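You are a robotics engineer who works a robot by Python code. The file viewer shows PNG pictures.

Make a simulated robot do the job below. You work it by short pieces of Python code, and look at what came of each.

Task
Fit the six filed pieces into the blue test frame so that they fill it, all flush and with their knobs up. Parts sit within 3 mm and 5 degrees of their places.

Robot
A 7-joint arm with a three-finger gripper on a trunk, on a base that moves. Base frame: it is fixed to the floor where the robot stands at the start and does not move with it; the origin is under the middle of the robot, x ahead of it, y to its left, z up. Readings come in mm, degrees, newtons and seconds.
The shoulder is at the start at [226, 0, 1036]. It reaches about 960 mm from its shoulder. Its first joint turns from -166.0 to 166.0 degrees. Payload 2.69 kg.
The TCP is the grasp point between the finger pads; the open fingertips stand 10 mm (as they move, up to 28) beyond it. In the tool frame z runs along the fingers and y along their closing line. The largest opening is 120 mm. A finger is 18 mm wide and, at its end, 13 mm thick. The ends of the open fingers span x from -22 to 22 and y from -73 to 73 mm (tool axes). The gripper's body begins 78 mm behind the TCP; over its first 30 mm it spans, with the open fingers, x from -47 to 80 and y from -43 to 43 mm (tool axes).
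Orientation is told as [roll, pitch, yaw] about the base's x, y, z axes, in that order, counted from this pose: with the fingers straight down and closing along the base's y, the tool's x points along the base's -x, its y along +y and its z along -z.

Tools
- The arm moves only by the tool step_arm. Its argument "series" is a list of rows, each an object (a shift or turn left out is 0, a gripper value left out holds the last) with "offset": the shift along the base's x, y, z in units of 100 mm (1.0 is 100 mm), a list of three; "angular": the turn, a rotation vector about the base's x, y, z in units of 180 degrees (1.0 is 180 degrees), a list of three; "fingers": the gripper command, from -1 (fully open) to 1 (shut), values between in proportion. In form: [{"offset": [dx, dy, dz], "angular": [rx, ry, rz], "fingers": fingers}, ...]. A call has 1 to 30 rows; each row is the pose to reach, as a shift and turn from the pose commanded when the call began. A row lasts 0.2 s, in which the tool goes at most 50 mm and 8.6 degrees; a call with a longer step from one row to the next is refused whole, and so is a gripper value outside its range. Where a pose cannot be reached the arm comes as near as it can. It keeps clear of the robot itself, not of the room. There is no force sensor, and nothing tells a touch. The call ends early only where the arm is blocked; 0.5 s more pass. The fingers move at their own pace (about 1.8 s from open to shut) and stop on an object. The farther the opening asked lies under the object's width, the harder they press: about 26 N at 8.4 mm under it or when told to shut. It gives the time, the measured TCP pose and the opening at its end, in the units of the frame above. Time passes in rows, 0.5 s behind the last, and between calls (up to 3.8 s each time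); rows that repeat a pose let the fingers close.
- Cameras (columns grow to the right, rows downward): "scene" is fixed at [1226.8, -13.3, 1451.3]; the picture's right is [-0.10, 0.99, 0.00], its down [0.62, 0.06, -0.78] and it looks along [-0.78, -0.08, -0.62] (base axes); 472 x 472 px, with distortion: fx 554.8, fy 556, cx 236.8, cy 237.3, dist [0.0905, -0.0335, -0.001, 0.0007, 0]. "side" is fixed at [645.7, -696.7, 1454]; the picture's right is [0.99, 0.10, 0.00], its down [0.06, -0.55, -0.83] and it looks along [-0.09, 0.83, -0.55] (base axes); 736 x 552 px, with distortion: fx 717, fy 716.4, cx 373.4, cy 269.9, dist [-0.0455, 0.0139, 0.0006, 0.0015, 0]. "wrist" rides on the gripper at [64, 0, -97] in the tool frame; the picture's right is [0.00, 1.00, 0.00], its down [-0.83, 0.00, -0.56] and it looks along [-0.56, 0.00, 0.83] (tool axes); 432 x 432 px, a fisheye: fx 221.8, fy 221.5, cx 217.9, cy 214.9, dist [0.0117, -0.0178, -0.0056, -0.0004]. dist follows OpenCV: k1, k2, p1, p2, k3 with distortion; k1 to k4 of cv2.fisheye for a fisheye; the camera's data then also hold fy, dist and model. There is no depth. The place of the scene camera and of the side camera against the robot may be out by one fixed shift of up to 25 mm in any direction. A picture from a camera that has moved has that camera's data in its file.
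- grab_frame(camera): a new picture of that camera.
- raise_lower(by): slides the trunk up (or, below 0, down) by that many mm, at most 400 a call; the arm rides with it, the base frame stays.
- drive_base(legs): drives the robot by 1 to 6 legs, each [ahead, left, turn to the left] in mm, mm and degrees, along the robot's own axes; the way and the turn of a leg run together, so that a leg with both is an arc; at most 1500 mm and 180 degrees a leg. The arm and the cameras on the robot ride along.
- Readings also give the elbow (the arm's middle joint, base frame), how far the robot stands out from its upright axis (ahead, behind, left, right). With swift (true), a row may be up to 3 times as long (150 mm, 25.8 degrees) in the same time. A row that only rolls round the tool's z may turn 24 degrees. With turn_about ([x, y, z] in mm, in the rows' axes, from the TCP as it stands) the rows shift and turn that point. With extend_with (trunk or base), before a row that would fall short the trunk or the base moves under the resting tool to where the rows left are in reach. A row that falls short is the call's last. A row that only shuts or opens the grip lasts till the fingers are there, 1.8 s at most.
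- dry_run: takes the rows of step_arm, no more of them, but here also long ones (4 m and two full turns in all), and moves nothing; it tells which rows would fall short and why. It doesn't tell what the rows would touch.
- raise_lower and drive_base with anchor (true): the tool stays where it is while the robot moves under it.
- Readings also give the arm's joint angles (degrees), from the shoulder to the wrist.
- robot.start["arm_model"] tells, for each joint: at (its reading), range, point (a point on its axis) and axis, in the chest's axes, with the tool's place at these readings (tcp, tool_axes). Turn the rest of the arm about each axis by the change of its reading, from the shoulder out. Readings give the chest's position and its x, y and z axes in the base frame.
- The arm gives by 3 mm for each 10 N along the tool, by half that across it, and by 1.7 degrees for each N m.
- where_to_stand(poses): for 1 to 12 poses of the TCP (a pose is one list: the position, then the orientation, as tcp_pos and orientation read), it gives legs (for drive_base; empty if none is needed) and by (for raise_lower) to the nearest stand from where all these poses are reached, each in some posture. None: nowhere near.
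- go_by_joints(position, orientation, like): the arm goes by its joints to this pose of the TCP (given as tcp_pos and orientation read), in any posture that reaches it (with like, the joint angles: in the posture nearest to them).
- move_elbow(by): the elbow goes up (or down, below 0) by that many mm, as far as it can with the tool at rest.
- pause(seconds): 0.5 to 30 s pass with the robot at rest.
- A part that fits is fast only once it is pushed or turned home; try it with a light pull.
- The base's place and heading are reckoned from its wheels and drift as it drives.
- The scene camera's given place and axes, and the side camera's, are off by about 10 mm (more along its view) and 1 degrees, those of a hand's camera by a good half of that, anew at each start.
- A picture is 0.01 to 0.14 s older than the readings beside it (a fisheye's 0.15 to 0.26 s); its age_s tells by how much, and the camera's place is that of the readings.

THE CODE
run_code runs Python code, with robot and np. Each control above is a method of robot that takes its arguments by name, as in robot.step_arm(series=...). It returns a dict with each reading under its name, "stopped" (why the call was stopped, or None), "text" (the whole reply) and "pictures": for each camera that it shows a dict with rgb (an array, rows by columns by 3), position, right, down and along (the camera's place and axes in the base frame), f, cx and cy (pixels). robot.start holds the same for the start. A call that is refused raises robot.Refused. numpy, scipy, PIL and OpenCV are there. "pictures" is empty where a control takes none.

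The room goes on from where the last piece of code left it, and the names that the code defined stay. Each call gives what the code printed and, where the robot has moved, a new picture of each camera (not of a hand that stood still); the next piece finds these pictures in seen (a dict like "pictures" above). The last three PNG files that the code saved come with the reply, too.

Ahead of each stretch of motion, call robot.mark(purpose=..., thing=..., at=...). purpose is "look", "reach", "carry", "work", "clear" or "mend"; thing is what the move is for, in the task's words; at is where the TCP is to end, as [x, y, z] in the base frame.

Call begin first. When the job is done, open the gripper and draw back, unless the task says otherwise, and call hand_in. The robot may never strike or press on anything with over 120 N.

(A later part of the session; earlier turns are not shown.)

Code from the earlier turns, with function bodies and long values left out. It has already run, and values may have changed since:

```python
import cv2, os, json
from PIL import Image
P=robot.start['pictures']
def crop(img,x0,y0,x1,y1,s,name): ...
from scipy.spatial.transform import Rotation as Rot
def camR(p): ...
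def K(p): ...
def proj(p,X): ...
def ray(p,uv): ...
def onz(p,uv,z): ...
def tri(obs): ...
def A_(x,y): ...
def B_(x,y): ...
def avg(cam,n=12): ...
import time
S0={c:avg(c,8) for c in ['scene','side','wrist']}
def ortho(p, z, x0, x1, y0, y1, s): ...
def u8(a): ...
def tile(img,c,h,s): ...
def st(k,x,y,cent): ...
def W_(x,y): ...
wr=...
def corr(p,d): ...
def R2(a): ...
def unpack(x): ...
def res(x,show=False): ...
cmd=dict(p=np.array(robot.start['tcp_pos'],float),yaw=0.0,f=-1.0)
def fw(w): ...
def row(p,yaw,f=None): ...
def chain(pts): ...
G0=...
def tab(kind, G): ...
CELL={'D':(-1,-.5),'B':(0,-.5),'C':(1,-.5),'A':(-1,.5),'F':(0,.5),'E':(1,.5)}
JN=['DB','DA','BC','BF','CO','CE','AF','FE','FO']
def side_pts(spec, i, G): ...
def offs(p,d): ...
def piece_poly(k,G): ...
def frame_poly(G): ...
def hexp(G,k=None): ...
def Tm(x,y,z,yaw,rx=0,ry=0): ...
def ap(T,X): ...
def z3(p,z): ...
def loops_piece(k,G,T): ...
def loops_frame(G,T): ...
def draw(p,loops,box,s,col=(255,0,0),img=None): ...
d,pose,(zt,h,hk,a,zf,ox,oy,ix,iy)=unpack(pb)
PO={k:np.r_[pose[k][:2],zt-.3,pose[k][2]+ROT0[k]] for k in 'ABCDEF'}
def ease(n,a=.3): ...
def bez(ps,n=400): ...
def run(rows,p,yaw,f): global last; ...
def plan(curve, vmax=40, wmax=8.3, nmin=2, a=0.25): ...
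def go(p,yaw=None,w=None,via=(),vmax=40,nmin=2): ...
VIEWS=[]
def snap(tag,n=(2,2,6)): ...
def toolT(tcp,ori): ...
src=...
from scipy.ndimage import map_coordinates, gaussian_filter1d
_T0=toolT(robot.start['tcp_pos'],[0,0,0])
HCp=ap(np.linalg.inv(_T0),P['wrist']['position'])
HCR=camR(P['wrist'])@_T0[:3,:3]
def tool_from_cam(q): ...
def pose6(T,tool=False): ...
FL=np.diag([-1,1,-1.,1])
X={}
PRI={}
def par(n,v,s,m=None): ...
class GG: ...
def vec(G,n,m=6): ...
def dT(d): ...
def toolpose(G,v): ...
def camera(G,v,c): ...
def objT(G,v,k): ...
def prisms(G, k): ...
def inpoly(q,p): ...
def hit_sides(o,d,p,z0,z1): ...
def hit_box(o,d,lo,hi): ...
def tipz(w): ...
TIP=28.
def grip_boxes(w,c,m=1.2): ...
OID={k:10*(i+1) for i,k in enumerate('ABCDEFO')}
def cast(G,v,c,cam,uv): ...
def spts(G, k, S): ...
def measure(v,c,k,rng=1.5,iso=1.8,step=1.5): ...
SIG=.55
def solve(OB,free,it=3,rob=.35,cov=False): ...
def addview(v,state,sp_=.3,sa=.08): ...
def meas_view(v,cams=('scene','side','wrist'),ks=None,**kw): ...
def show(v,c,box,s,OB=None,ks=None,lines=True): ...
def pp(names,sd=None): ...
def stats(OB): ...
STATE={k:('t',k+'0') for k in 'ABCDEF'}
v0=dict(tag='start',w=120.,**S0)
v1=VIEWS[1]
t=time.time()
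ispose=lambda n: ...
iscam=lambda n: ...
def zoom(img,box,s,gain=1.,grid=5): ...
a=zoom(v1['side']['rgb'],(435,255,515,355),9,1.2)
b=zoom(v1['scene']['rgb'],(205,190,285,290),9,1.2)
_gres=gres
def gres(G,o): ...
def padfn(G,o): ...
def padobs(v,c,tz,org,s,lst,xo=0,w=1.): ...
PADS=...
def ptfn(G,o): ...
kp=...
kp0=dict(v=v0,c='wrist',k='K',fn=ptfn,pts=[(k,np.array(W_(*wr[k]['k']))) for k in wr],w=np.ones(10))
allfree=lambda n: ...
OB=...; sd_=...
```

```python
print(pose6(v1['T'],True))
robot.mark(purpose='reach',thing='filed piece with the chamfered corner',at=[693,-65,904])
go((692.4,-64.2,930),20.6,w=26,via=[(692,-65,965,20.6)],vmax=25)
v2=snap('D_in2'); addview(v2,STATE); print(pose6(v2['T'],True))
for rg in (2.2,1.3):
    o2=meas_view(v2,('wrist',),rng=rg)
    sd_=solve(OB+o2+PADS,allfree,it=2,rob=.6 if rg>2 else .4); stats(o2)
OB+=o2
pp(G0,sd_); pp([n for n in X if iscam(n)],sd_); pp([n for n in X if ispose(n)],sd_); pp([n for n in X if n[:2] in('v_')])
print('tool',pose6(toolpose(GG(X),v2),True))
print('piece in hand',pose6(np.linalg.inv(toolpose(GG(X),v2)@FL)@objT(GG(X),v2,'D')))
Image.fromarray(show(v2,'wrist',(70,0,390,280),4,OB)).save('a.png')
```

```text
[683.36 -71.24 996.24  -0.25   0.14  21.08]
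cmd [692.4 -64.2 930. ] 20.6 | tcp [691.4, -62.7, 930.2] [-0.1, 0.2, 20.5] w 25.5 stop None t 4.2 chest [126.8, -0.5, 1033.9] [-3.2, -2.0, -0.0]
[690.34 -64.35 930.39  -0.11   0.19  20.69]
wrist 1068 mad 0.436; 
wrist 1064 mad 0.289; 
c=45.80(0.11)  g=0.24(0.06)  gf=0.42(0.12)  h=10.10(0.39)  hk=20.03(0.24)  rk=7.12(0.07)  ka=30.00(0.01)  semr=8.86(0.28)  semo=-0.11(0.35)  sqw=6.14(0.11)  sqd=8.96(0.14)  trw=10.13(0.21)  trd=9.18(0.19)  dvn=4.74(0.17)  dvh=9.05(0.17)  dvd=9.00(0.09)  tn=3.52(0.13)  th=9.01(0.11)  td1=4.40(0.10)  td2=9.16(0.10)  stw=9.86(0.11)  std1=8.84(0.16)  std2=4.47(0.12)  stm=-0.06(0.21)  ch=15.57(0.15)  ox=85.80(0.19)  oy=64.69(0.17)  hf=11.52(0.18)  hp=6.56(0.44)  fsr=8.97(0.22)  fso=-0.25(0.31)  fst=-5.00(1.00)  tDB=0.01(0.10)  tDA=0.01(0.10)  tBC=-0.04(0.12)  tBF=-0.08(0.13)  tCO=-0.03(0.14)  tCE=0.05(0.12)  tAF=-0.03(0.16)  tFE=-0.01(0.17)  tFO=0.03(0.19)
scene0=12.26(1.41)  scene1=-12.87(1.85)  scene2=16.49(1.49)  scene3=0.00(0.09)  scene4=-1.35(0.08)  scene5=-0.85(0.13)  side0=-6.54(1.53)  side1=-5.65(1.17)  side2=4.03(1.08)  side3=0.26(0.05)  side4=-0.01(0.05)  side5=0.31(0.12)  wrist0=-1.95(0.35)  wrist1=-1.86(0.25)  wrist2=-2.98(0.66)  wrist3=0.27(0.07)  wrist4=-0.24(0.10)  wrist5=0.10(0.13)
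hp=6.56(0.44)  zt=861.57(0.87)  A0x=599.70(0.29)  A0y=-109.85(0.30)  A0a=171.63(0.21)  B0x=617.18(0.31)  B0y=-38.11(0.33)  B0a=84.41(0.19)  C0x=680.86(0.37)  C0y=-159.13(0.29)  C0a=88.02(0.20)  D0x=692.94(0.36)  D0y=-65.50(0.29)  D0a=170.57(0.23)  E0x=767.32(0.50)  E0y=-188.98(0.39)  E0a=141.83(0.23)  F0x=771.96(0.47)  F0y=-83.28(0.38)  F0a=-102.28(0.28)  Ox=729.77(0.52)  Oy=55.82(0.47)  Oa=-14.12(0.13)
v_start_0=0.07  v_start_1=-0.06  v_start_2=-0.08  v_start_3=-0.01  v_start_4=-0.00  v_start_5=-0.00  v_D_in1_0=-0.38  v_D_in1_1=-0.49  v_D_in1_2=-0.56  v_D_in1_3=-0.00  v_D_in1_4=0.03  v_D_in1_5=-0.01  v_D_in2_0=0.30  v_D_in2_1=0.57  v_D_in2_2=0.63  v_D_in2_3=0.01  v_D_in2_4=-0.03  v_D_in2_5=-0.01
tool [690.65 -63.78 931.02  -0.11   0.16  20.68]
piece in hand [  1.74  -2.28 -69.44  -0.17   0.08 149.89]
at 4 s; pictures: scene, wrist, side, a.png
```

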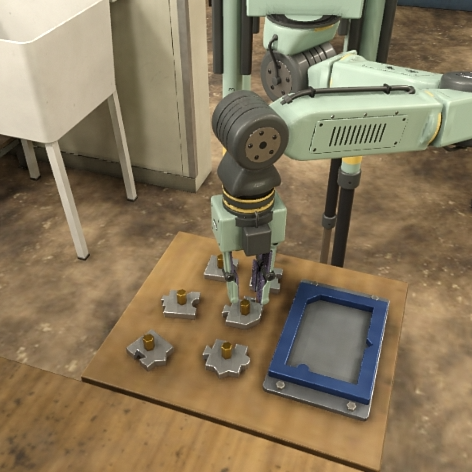

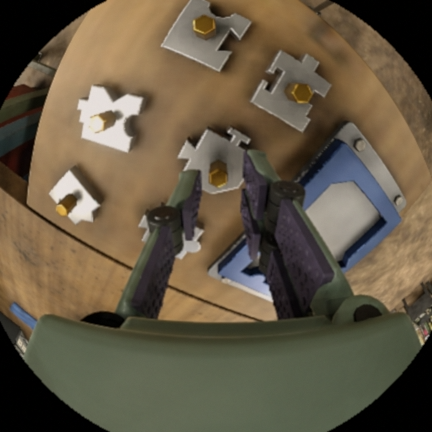

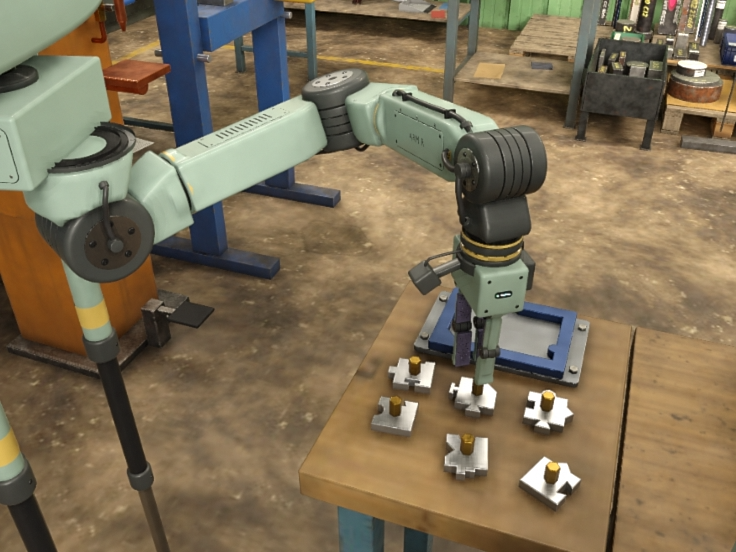

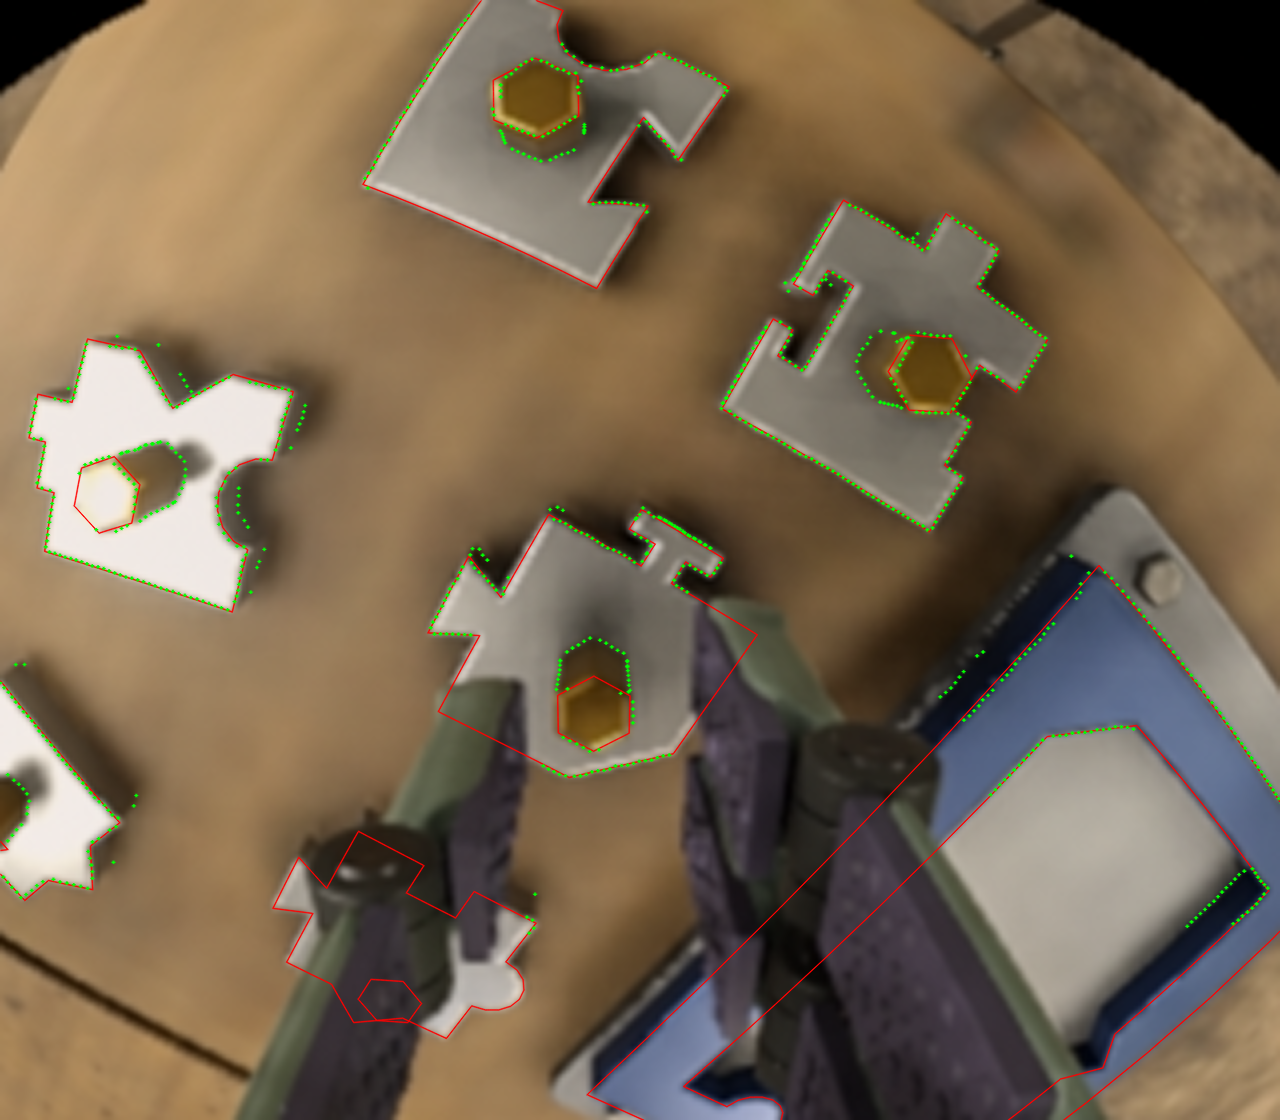

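```python
def addview(v,state,sp_=.55,sa=.08):
    T=tool_from_cam(v['wrist']); v['Tcam']=T.copy()
    if 'tcp' in v:
        T2=toolT(v['tcp'],v['ori']); T[:3,3]=(T[:3,3]+T2[:3,3])/2
        T[:3,:3]=Rot.from_rotvec(.4*Rot.from_matrix(T2[:3,:3]@T[:3,:3].T).as_rotvec()).as_matrix()@T[:3,:3]
    v['T']=T; v['state']=dict(state)
    for i in range(6): par('v_%s_%d'%(v['tag'],i),0,sp_ if i<3 else sa)
for q in (v0,v1,v2): addview(q,STATE)
for j in JN: X['t'+j]=0; PRI['t'+j]=(0,.02)
for n in ('semo','fso','stm'): X[n]=0; PRI[n]=(0,.05)
sd_=solve(OB+PADS,allfree,it=3,rob=.4); stats(OB)
pp(G0,sd_); pp([n for n in X if iscam(n)],sd_); pp([n for n in X if ispose(n)],sd_); pp([n for n in X if n[:2] in('v_')])
def tp(v): return pose6(toolpose(GG(X),v),True)
def inhand(v,k): return pose6(np.linalg.inv(toolpose(GG(X),v)@FL)@objT(GG(X),v,k))
t=tp(v2); print(t,inhand(v2,'D'))
tgt=np.array([X['D0x'],X['D0y'],X['zt']+10+3+28]); print(tgt)
go(cmd['p']+tgt-t[:3],cmd['yaw']+(X['D0a']-150-t[5]),vmax=12)
v3=snap('D_in3'); addview(v3,STATE)
for rg in (2.2,1.3):
    o2=meas_view(v3,('wrist',),rng=rg)
    sd_=solve(OB+o2+PADS,allfree,it=2,rob=.6 if rg>2 else .4); stats(o2)
OB+=o2
print(pose6(v3['Tcam'],True),tp(v3),inhand(v3,'D'))
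Image.fromarray(show(v3,'wrist',(130,80,320,270),6,None)).save('a.png')
a=zoom(v3['side']['rgb'],(435,335,515,425),9,1.0); b=zoom(v3['scene']['rgb'],(205,250,285,340),9,1.2)
Image.fromarray(np.hstack([a,b])).save('c.png')
```

```text
scene 1108 mad 0.204; side 1449 mad 0.272; wrist 1964 mad 0.286; 
c=45.79(0.13)  g=0.21(0.06)  gf=0.42(0.12)  h=10.33(0.36)  hk=20.01(0.24)  rk=7.14(0.07)  ka=30.00(0.01)  semr=8.79(0.11)  semo=-0.00(0.05)  sqw=6.13(0.11)  sqd=8.96(0.14)  trw=10.13(0.22)  trd=9.20(0.19)  dvn=4.76(0.17)  dvh=9.02(0.17)  dvd=8.99(0.09)  tn=3.56(0.13)  th=9.02(0.11)  td1=4.44(0.11)  td2=9.25(0.09)  stw=9.83(0.12)  std1=8.82(0.16)  std2=4.41(0.12)  stm=-0.00(0.05)  ch=15.60(0.15)  ox=85.77(0.23)  oy=64.69(0.20)  hf=11.47(0.18)  hp=6.87(0.42)  fsr=8.85(0.12)  fso=-0.00(0.05)  fst=-5.00(1.00)  tDB=0.00(0.02)  tDA=0.00(0.02)  tBC=-0.00(0.02)  tBF=-0.00(0.02)  tCO=-0.00(0.02)  tCE=0.00(0.02)  tAF=-0.00(0.02)  tFE=-0.00(0.02)  tFO=0.00(0.02)
scene0=12.26(1.76)  scene1=-12.33(1.95)  scene2=16.06(1.63)  scene3=0.02(0.09)  scene4=-1.34(0.08)  scene5=-0.81(0.14)  side0=-5.90(1.59)  side1=-5.10(1.50)  side2=3.80(1.28)  side3=0.26(0.05)  side4=-0.02(0.05)  side5=0.36(0.13)  wrist0=-1.84(0.36)  wrist1=-1.94(0.26)  wrist2=-2.93(0.67)  wrist3=0.27(0.07)  wrist4=-0.30(0.10)  wrist5=0.01(0.13)
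hp=6.87(0.42)  zt=861.40(0.94)  A0x=600.04(0.40)  A0y=-109.54(0.41)  A0a=171.70(0.21)  B0x=617.45(0.42)  B0y=-37.90(0.46)  B0a=84.42(0.18)  C0x=681.19(0.48)  C0y=-158.75(0.42)  C0a=88.04(0.19)  D0x=693.21(0.48)  D0y=-65.15(0.43)  D0a=170.63(0.21)  E0x=767.61(0.63)  E0y=-188.54(0.52)  E0a=141.86(0.23)  F0x=772.19(0.62)  F0y=-82.88(0.51)  F0a=-102.26(0.27)  Ox=729.90(0.65)  Oy=56.05(0.64)  Oa=-14.05(0.14)
v_start_0=0.44  v_start_1=-0.03  v_start_2=-0.16  v_start_3=-0.01  v_start_4=-0.00  v_start_5=-0.01  v_D_in1_0=-0.55  v_D_in1_1=-0.10  v_D_in1_2=-0.52  v_D_in1_3=0.01  v_D_in1_4=0.00  v_D_in1_5=-0.03  v_D_in2_0=0.08  v_D_in2_1=0.14  v_D_in2_2=0.67  v_D_in2_3=-0.00  v_D_in2_4=-0.00  v_D_in2_5=0.01
[690.96 -63.39 930.97  -0.11   0.2   20.63] [  1.73  -2.32 -69.56  -0.19   0.12 150.  ]
[693.21 -65.15 902.4 ]
cmd [694.66 -65.97 901.43] 20.6 | tcp [693.7, -64.8, 902.4] [-0.1, 0.2, 20.5] w 25.5 stop None t 5.4 chest [126.1, -0.0, 1035.9] [-3.2, -2.0, -0.0]
wrist 1130 mad 0.277; 
wrist 1130 mad 0.256; 
[693.43 -64.41 901.66  -0.16   0.13  20.58] [693.59 -64.66 902.75  -0.12   0.19  20.59] [ -0.19  -0.32 -42.17  -0.2    0.1  150.01]
at 5 s; pictures: scene, wrist, side, a.png, c.png
```

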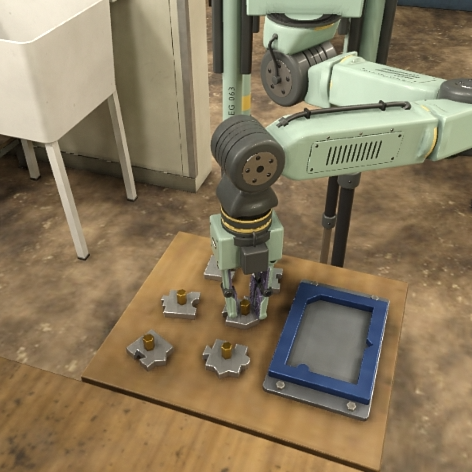

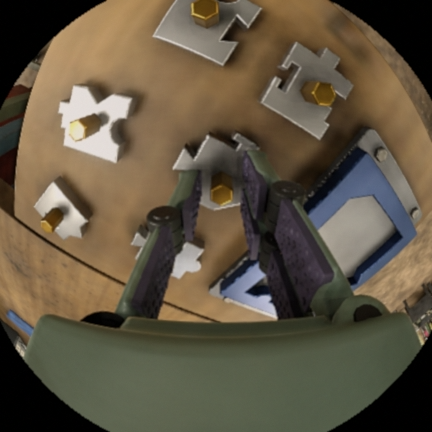

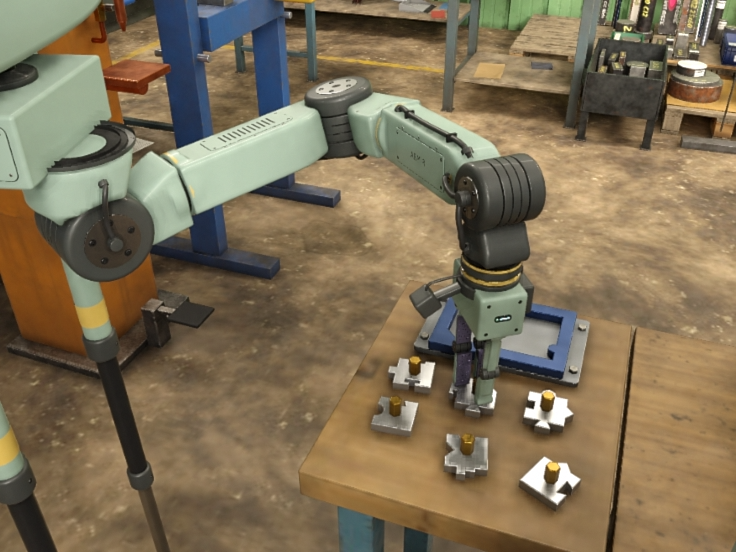

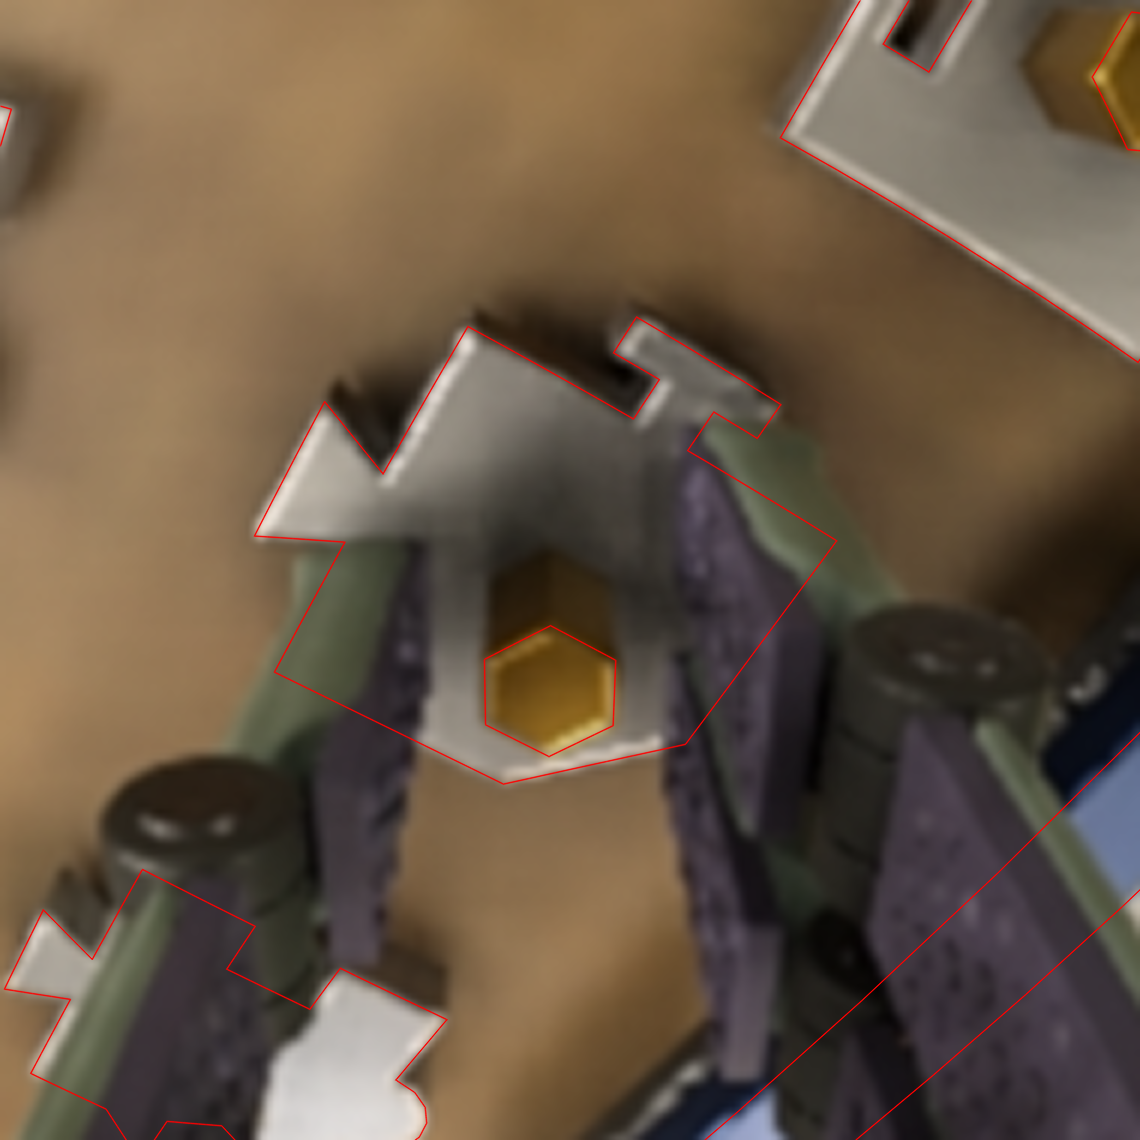

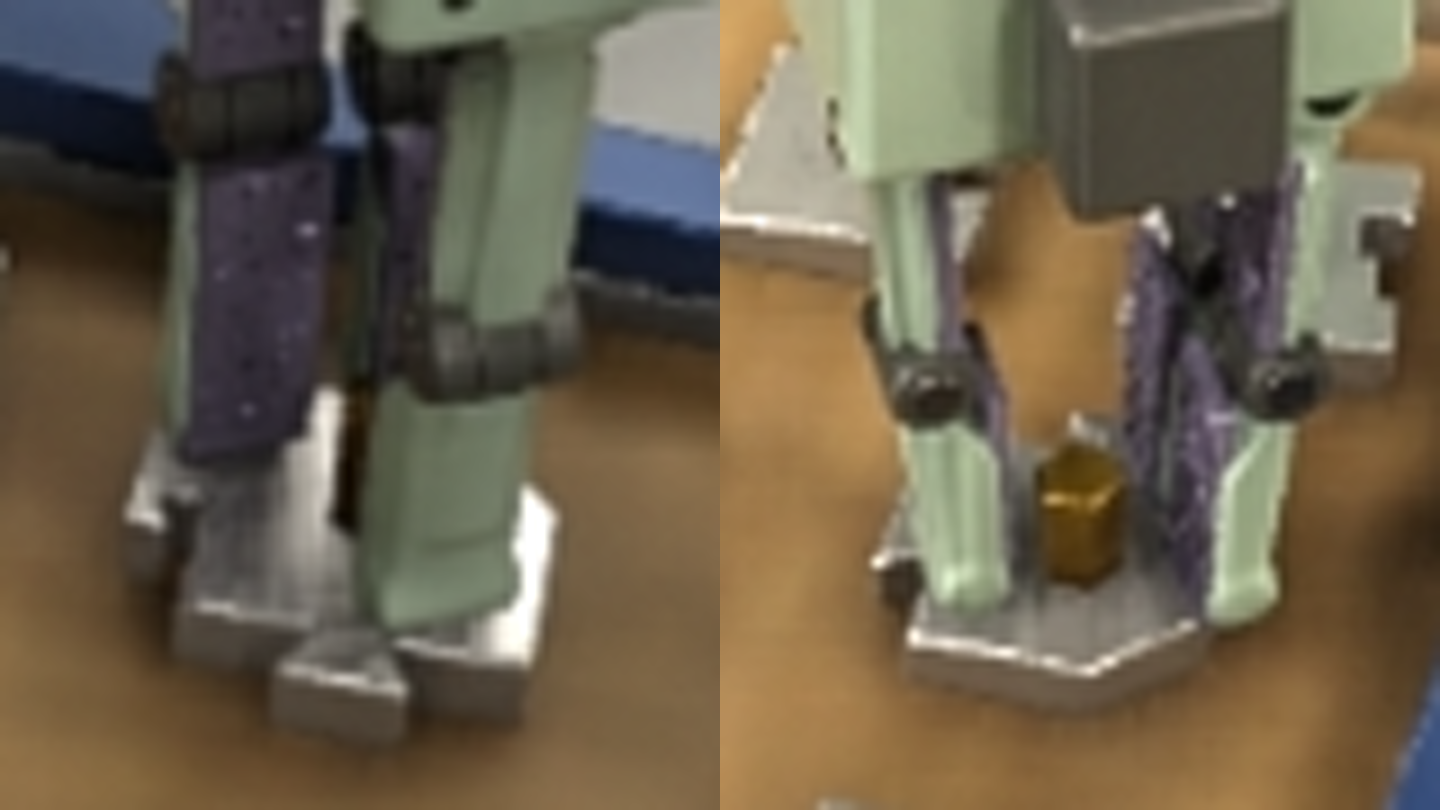

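```python
def grip(w):
    f=fw(w); return run([row(cmd['p'],cmd['yaw'],f)],cmd['p'],cmd['yaw'],f)
grip(0)
def hold(k,v,n=None,a0=None):
    n=n or k+'h'; q=inhand(v,k)
    par(n+'x',q[0],2,0); par(n+'y',q[1],2,0); par(n+'z',q[2],1); par(n+'a',q[5],3); par(n+'r',0,.5); par(n+'p',0,.5)
    STATE[k]=('h',n)
hold('D',v3)
v4=snap('D_grip'); addview(v4,STATE)
for rg in (2.2,1.3):
    o2=meas_view(v4,('wrist',),rng=rg)+meas_view(v4,('scene','side'),ks=['D'],rng=rg)
    sd_=solve(o2,lambda n:n.startswith('Dh') or n.startswith('v_D_grip'),it=3,rob=.6 if rg>2 else .4); stats(o2)
pp(['Dh'+c for c in 'xyzarp'],sd_)
print(pose6(v4['Tcam'],True),tp(v4),pose6(objT(GG(X),v4,'D')))
Image.fromarray(show(v4,'wrist',(130,80,320,270),6,o2)).save('a.png')
a=show(v4,'side',(435,335,515,425),9,o2,lines=False); b=show(v4,'scene',(205,250,285,340),9,o2,lines=False)
Image.fromarray(np.hstack([a,b])).save('c.png')
```

```text
cmd [694.66 -65.97 901.43] 20.6 | tcp [693.7, -64.8, 902.3] [-0.1, 0.3, 20.6] w 12.7 stop None t 6.4 chest [126.0, -0.0, 1035.9] [-3.2, -2.0, -0.0]
scene 41 mad 0.264; side 63 mad 0.359; wrist 1111 mad 0.278; 
scene 37 mad 0.228; side 63 mad 0.439; wrist 1099 mad 0.258; 
Dhx=-0.28(0.11)  Dhy=1.16(0.11)  Dhz=-41.49(0.17)  Dha=150.47(0.20)  Dhr=-0.46(0.34)  Dhp=0.12(0.33)
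[693.44 -64.37 901.58  -0.16   0.11  20.6 ] [693.61 -64.74 901.79  -0.1    0.16  20.64] [692.85 -63.87 860.3   -0.29   0.03 171.11]
at 6 s; pictures: scene, wrist, side, a.png, c.png
```

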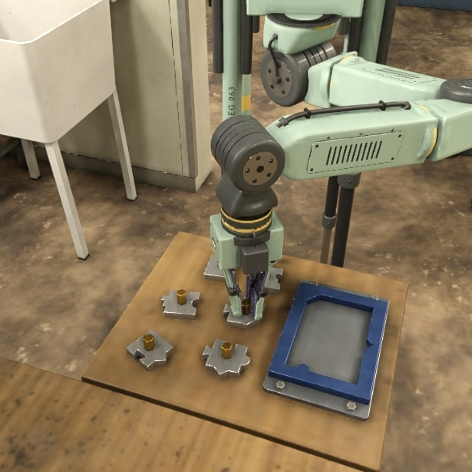

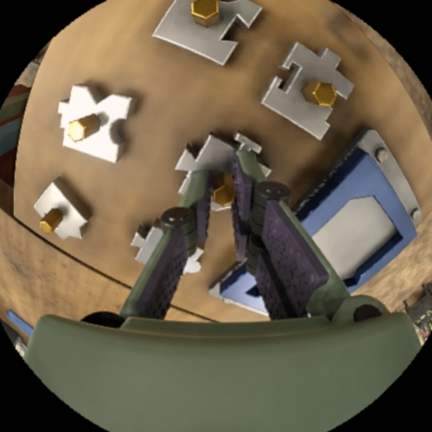

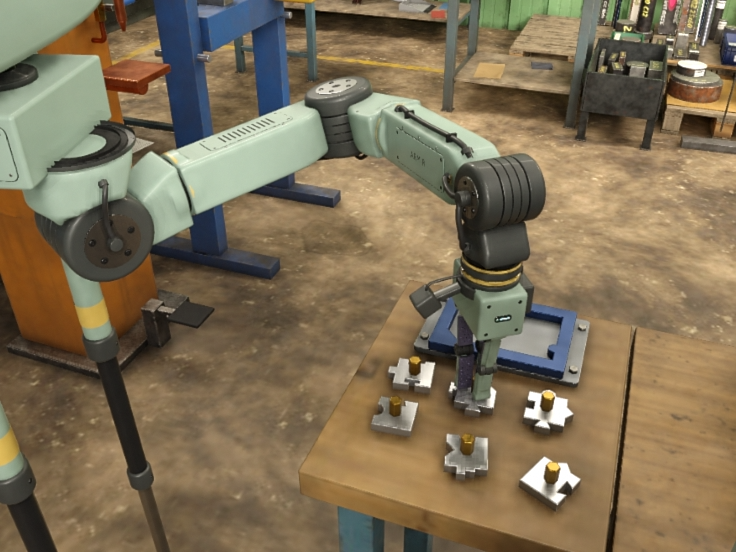

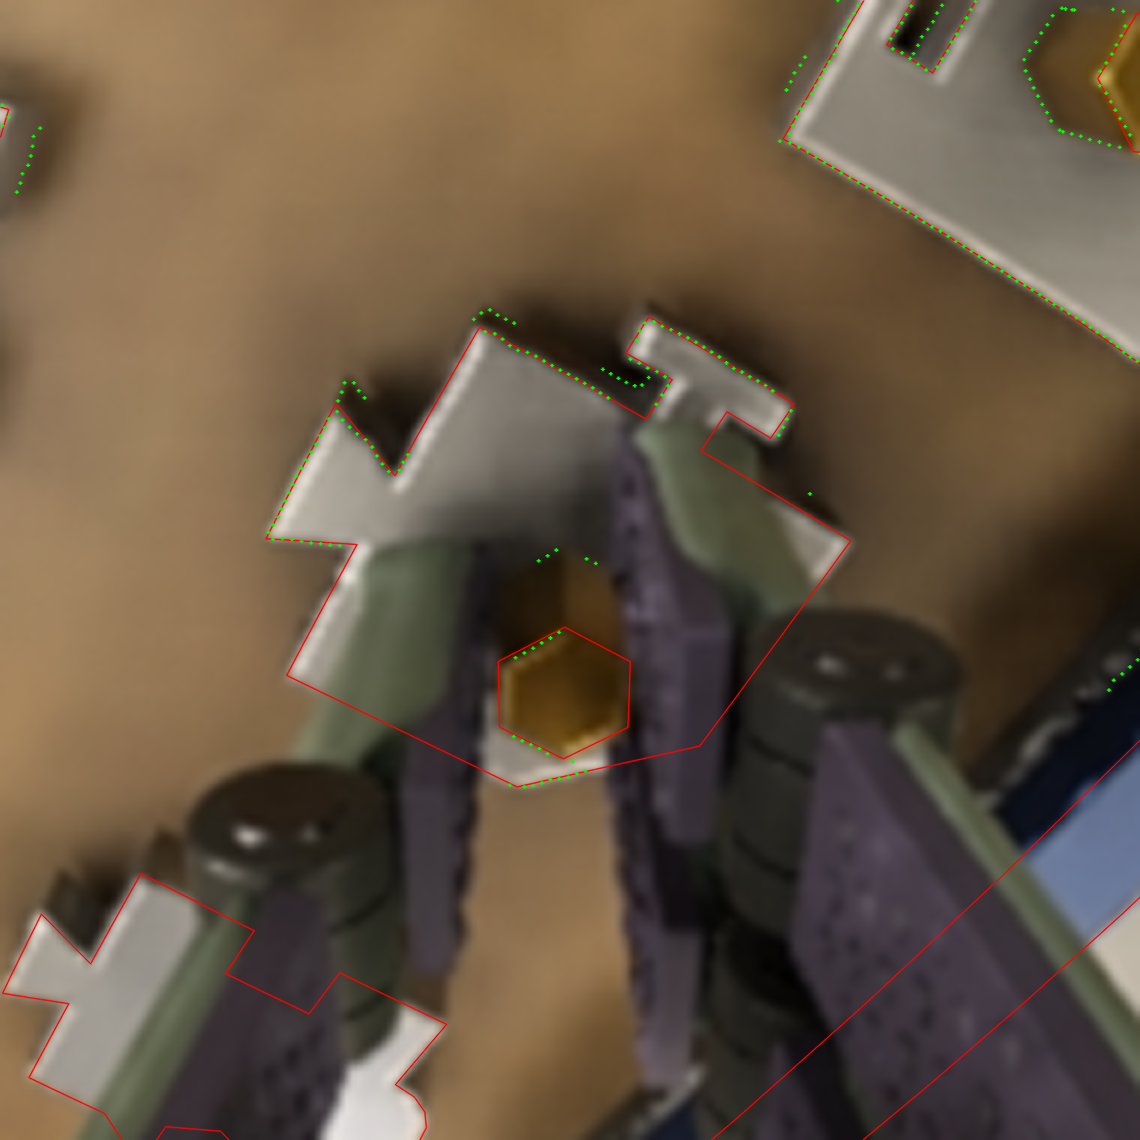

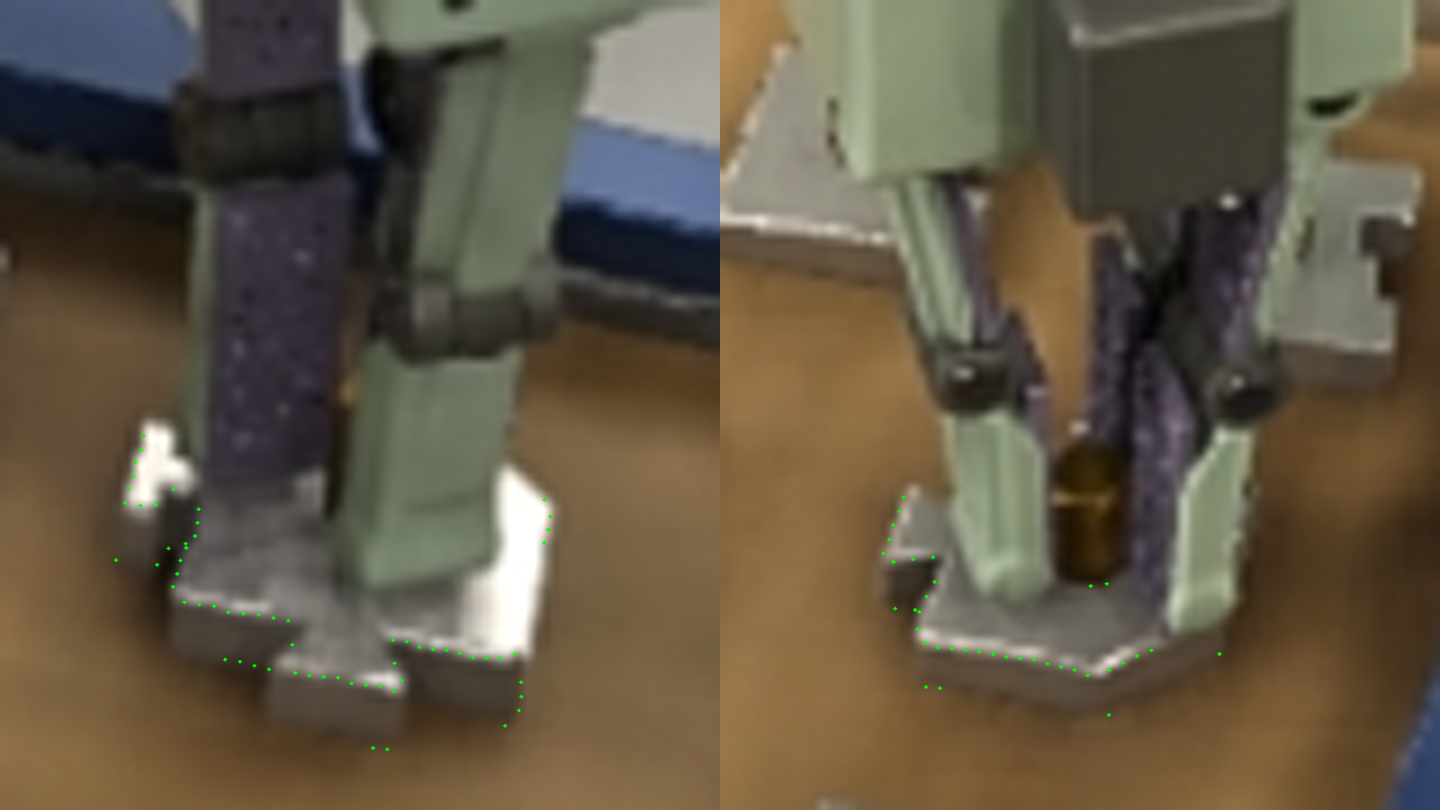

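```python
OB+=o2
def slotT(k,dz=0,d=(0,0,0)):
    G=GG(X); return objT(G,None,'O')@Tm(CELL[k][0]*X['c']+d[0],CELL[k][1]*X['c']+d[1],dz,d[2])
def wrap(a): return (a+180)%360-180
def place_target(k,dz,yaw_near,n=None):
    n=n or STATE[k][1]; S=slotT(k,dz); s=pose6(S)
    yaw=yaw_near+wrap(s[5]-X[n+'a']-yaw_near)
    p=s[:3]-np.r_[R2(yaw)@[X[n+'x'],X[n+'y']],X[n+'z']]
    return p,yaw
def arc(p,yaw,up0=70,up1=45,w=None,vmax=22,dry=False):
    p0=cmd['p']; y0=cmd['yaw']; p=np.array(p,float); Z=np.array([0,0,1.])
    c=bez([np.r_[p0,y0],np.r_[p0+Z*up0/2,y0],np.r_[p0+Z*up0,y0],np.r_[p+Z*up1,yaw],np.r_[p+Z*up1/2,yaw],np.r_[p,yaw]])
    Q=plan(c,vmax); f=cmd['f'] if w is None else fw(w)
    rows=[row(q[:3],q[3],f) for q in Q]
    if dry: print(Q.round(1)); return rows
    return run(rows,p,yaw,f)
p,yaw=place_target('D',X['hf']+7,-164); print(p,yaw)
rows=arc(p,yaw,dry=True); print(len(rows))
r=robot.dry_run(series=rows); print(r['text'])
if 'every row' in r['text']:
    robot.mark(purpose='carry',thing='filed piece with the chamfered corner',at=[float(x) for x in place_target('D',0,-164)[0]])
    arc(p,yaw)
    v5=snap('D_hov'); addview(v5,STATE,.8,.12)
    print(pose6(v5['Tcam'],True))
    Image.fromarray(show(v5,'wrist',(50,0,390,300),4,None)).save('a.png')
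    a=show(v5,'side',(405,270,605,400),5,None); b=show(v5,'scene',(250,260,400,425),5,None)
    Image.fromarray(a).save('b.png');Image.fromarray(b).save('c.png')
```

```text
[679.6   46.1  927.62] -164.58166774569423
[[ 694.7  -66.   905.8   20.6]
 [ 694.5  -65.   918.9   18.9]
 [ 693.9  -60.3  932.6   11.3]
 [ 693.2  -55.4  939.6    3.1]
 [ 692.6  -50.4  944.4   -5.1]
 [ 691.9  -45.4  948.   -13.3]
 [ 691.2  -40.5  950.9  -21.5]
 [ 690.6  -35.5  953.2  -29.7]
 [ 689.9  -30.5  955.1  -38. ]
 [ 689.2  -25.6  956.6  -46.2]
 [ 688.6  -20.6  957.8  -54.4]
 [ 687.9  -15.6  958.7  -62.6]
 [ 687.2  -10.7  959.4  -70.8]
 [ 686.6   -5.7  959.8  -79. ]
 [ 685.9   -0.7  960.   -87.2]
 [ 685.2    4.2  959.9  -95.4]
 [ 684.6    9.2  959.6 -103.6]
 [ 683.9   14.2  959.  -111.8]
 [ 683.2   19.1  958.1 -120. ]
 [ 682.6   24.1  956.9 -128.3]
 [ 681.9   29.1  955.1 -136.5]
 [ 681.2   34.1  952.6 -144.7]
 [ 680.6   39.   948.9 -152.9]
 [ 679.9   43.7  942.5 -160.7]
 [ 679.6   46.   931.9 -164.5]
 [ 679.6   46.1  927.6 -164.6]]
26
every row is in reach
cmd [679.6   46.1  927.62] -164.58 | tcp [679.0, 47.6, 926.2] [-0.1, -0.2, -164.5] w 12.7 stop None t 11.9 chest [126.1, -1.0, 1035.0] [-3.2, -2.0, -0.0]
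[ 679.74   47.65  928.06   -0.02   -0.23 -164.47]
at 12 s; pictures: scene, wrist, side, a.png, b.png, c.png
```

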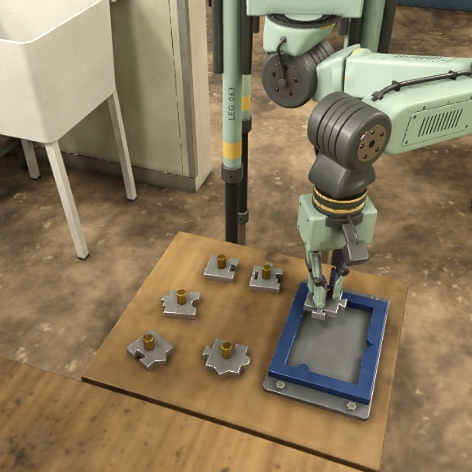

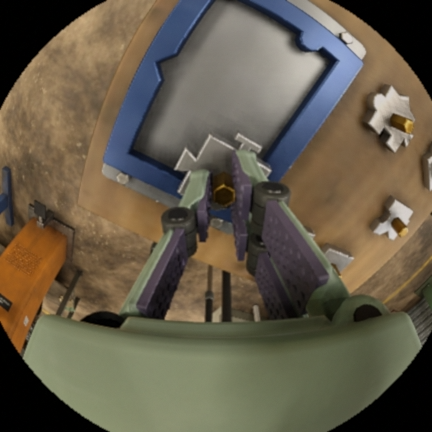

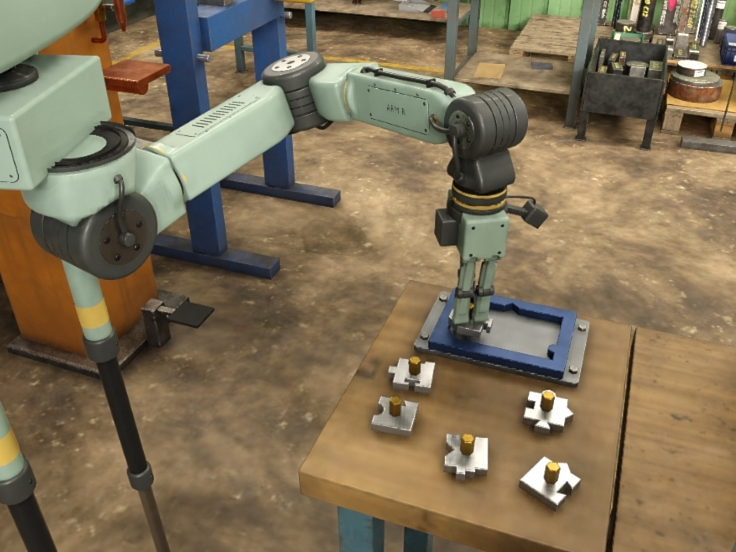

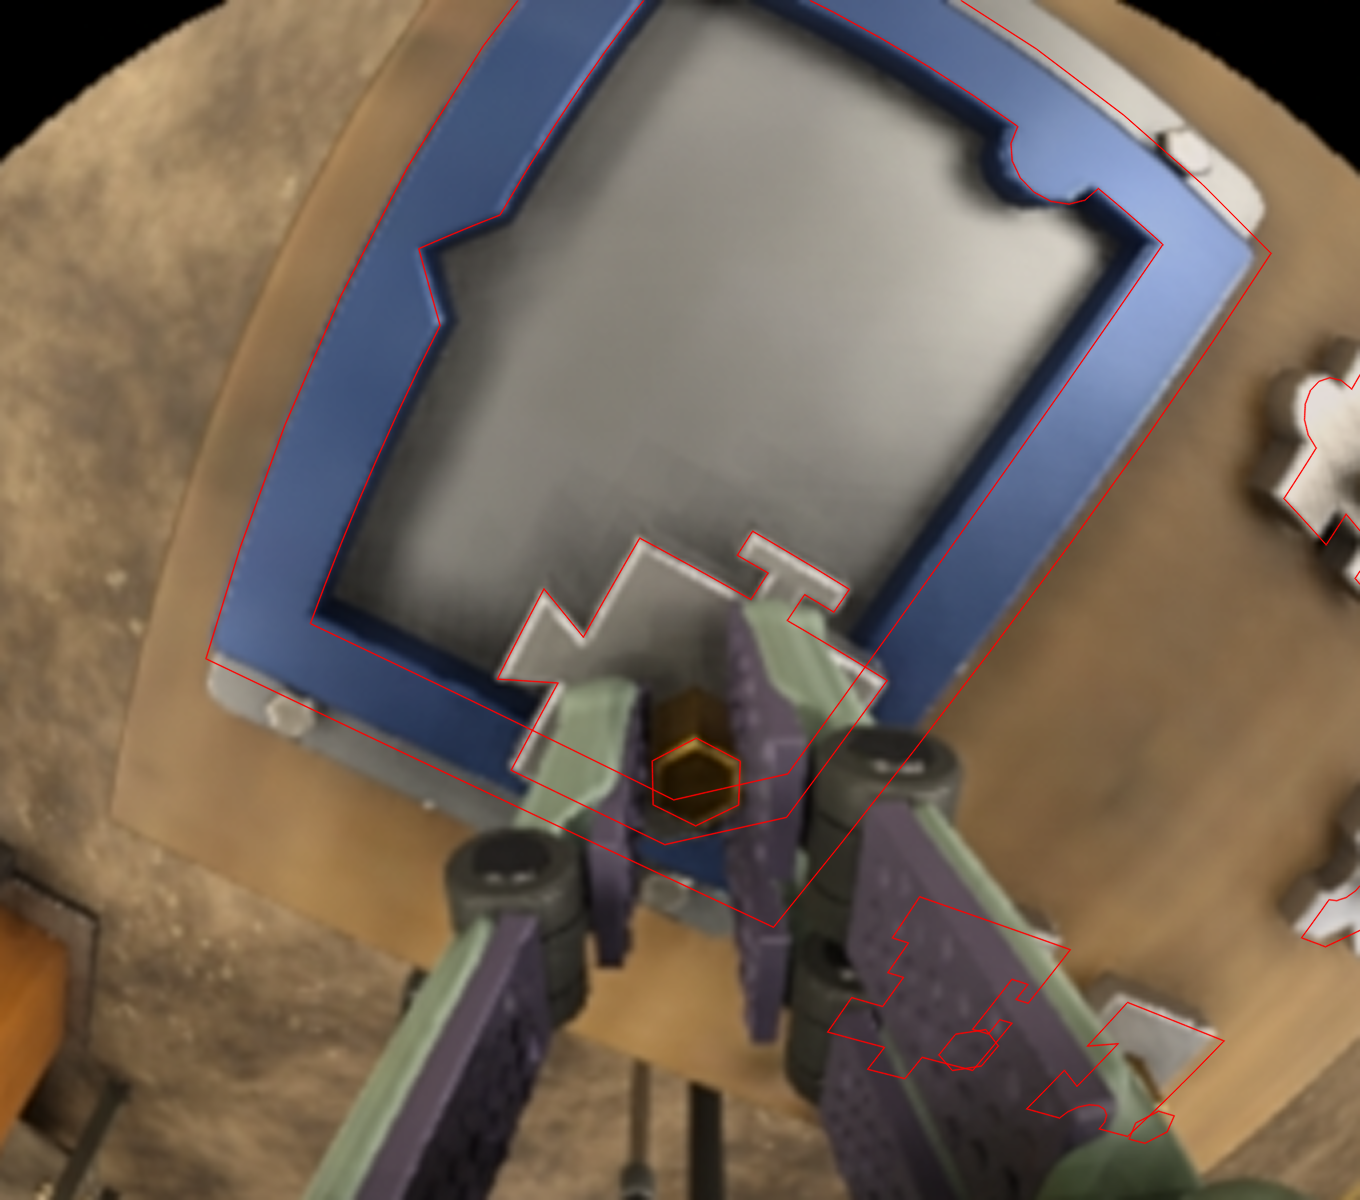

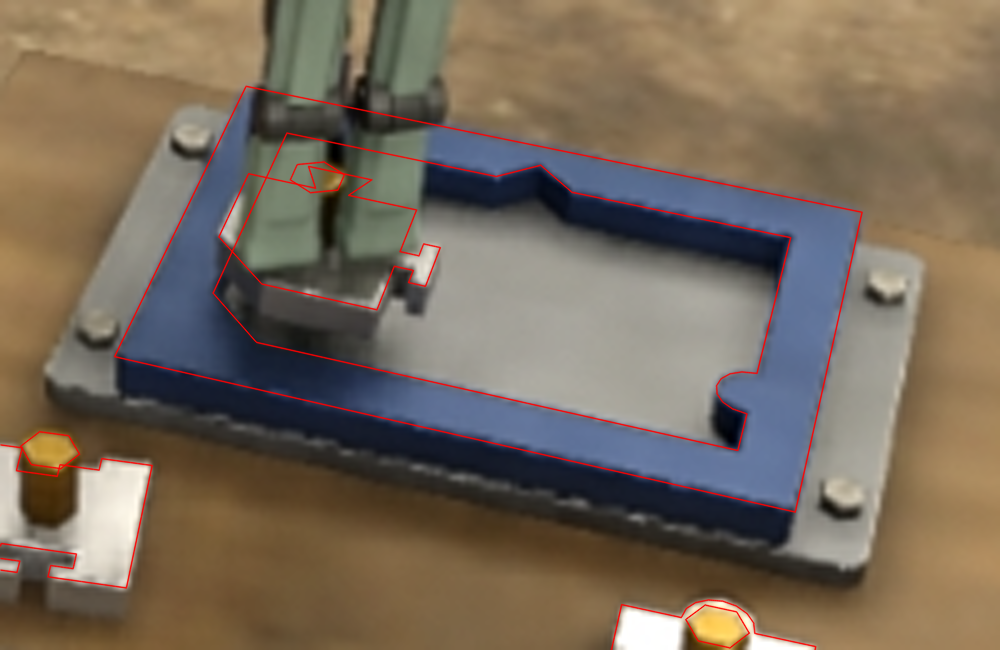

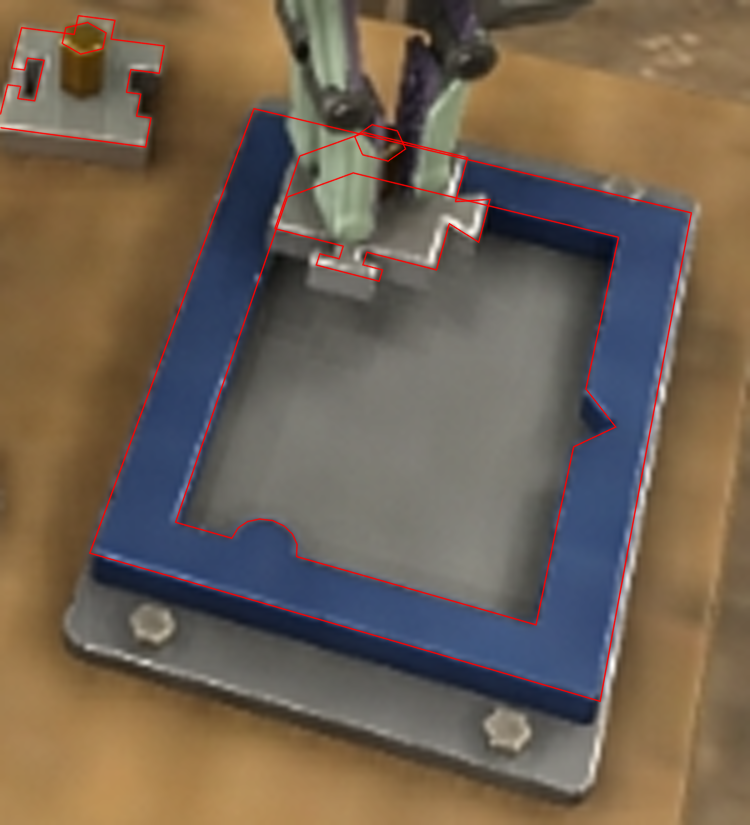

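```python
def loosen(v,s=1.5,a=.25):
    for i in range(6): PRI['v_%s_%d'%(v['tag'],i)]=(0,s if i<3 else a)
for q in VIEWS: loosen(q,1.2,.2)
loosen(v5,2.,.3)
vf=lambda v:(lambda n:n.startswith('v_'+v['tag']+'_'))
for rg in (5,3.5,2.2):
    o2=meas_view(v5,('wrist',),ks=['O','F','E'],rng=rg,iso=2.2)
    solve(o2,vf(v5),it=3,rob=rg/3); stats(o2)
print(tp(v5))
Image.fromarray(show(v5,'wrist',(50,0,432,300),4,o2)).save('a.png')
```

```text
wrist 1051 mad 1.080; 
wrist 1016 mad 0.512; 
wrist 997 mad 0.314; 
[ 678.9    46.33  930.37   -0.16    0.05 -164.25]
at 12 s; pictures: a.png
```

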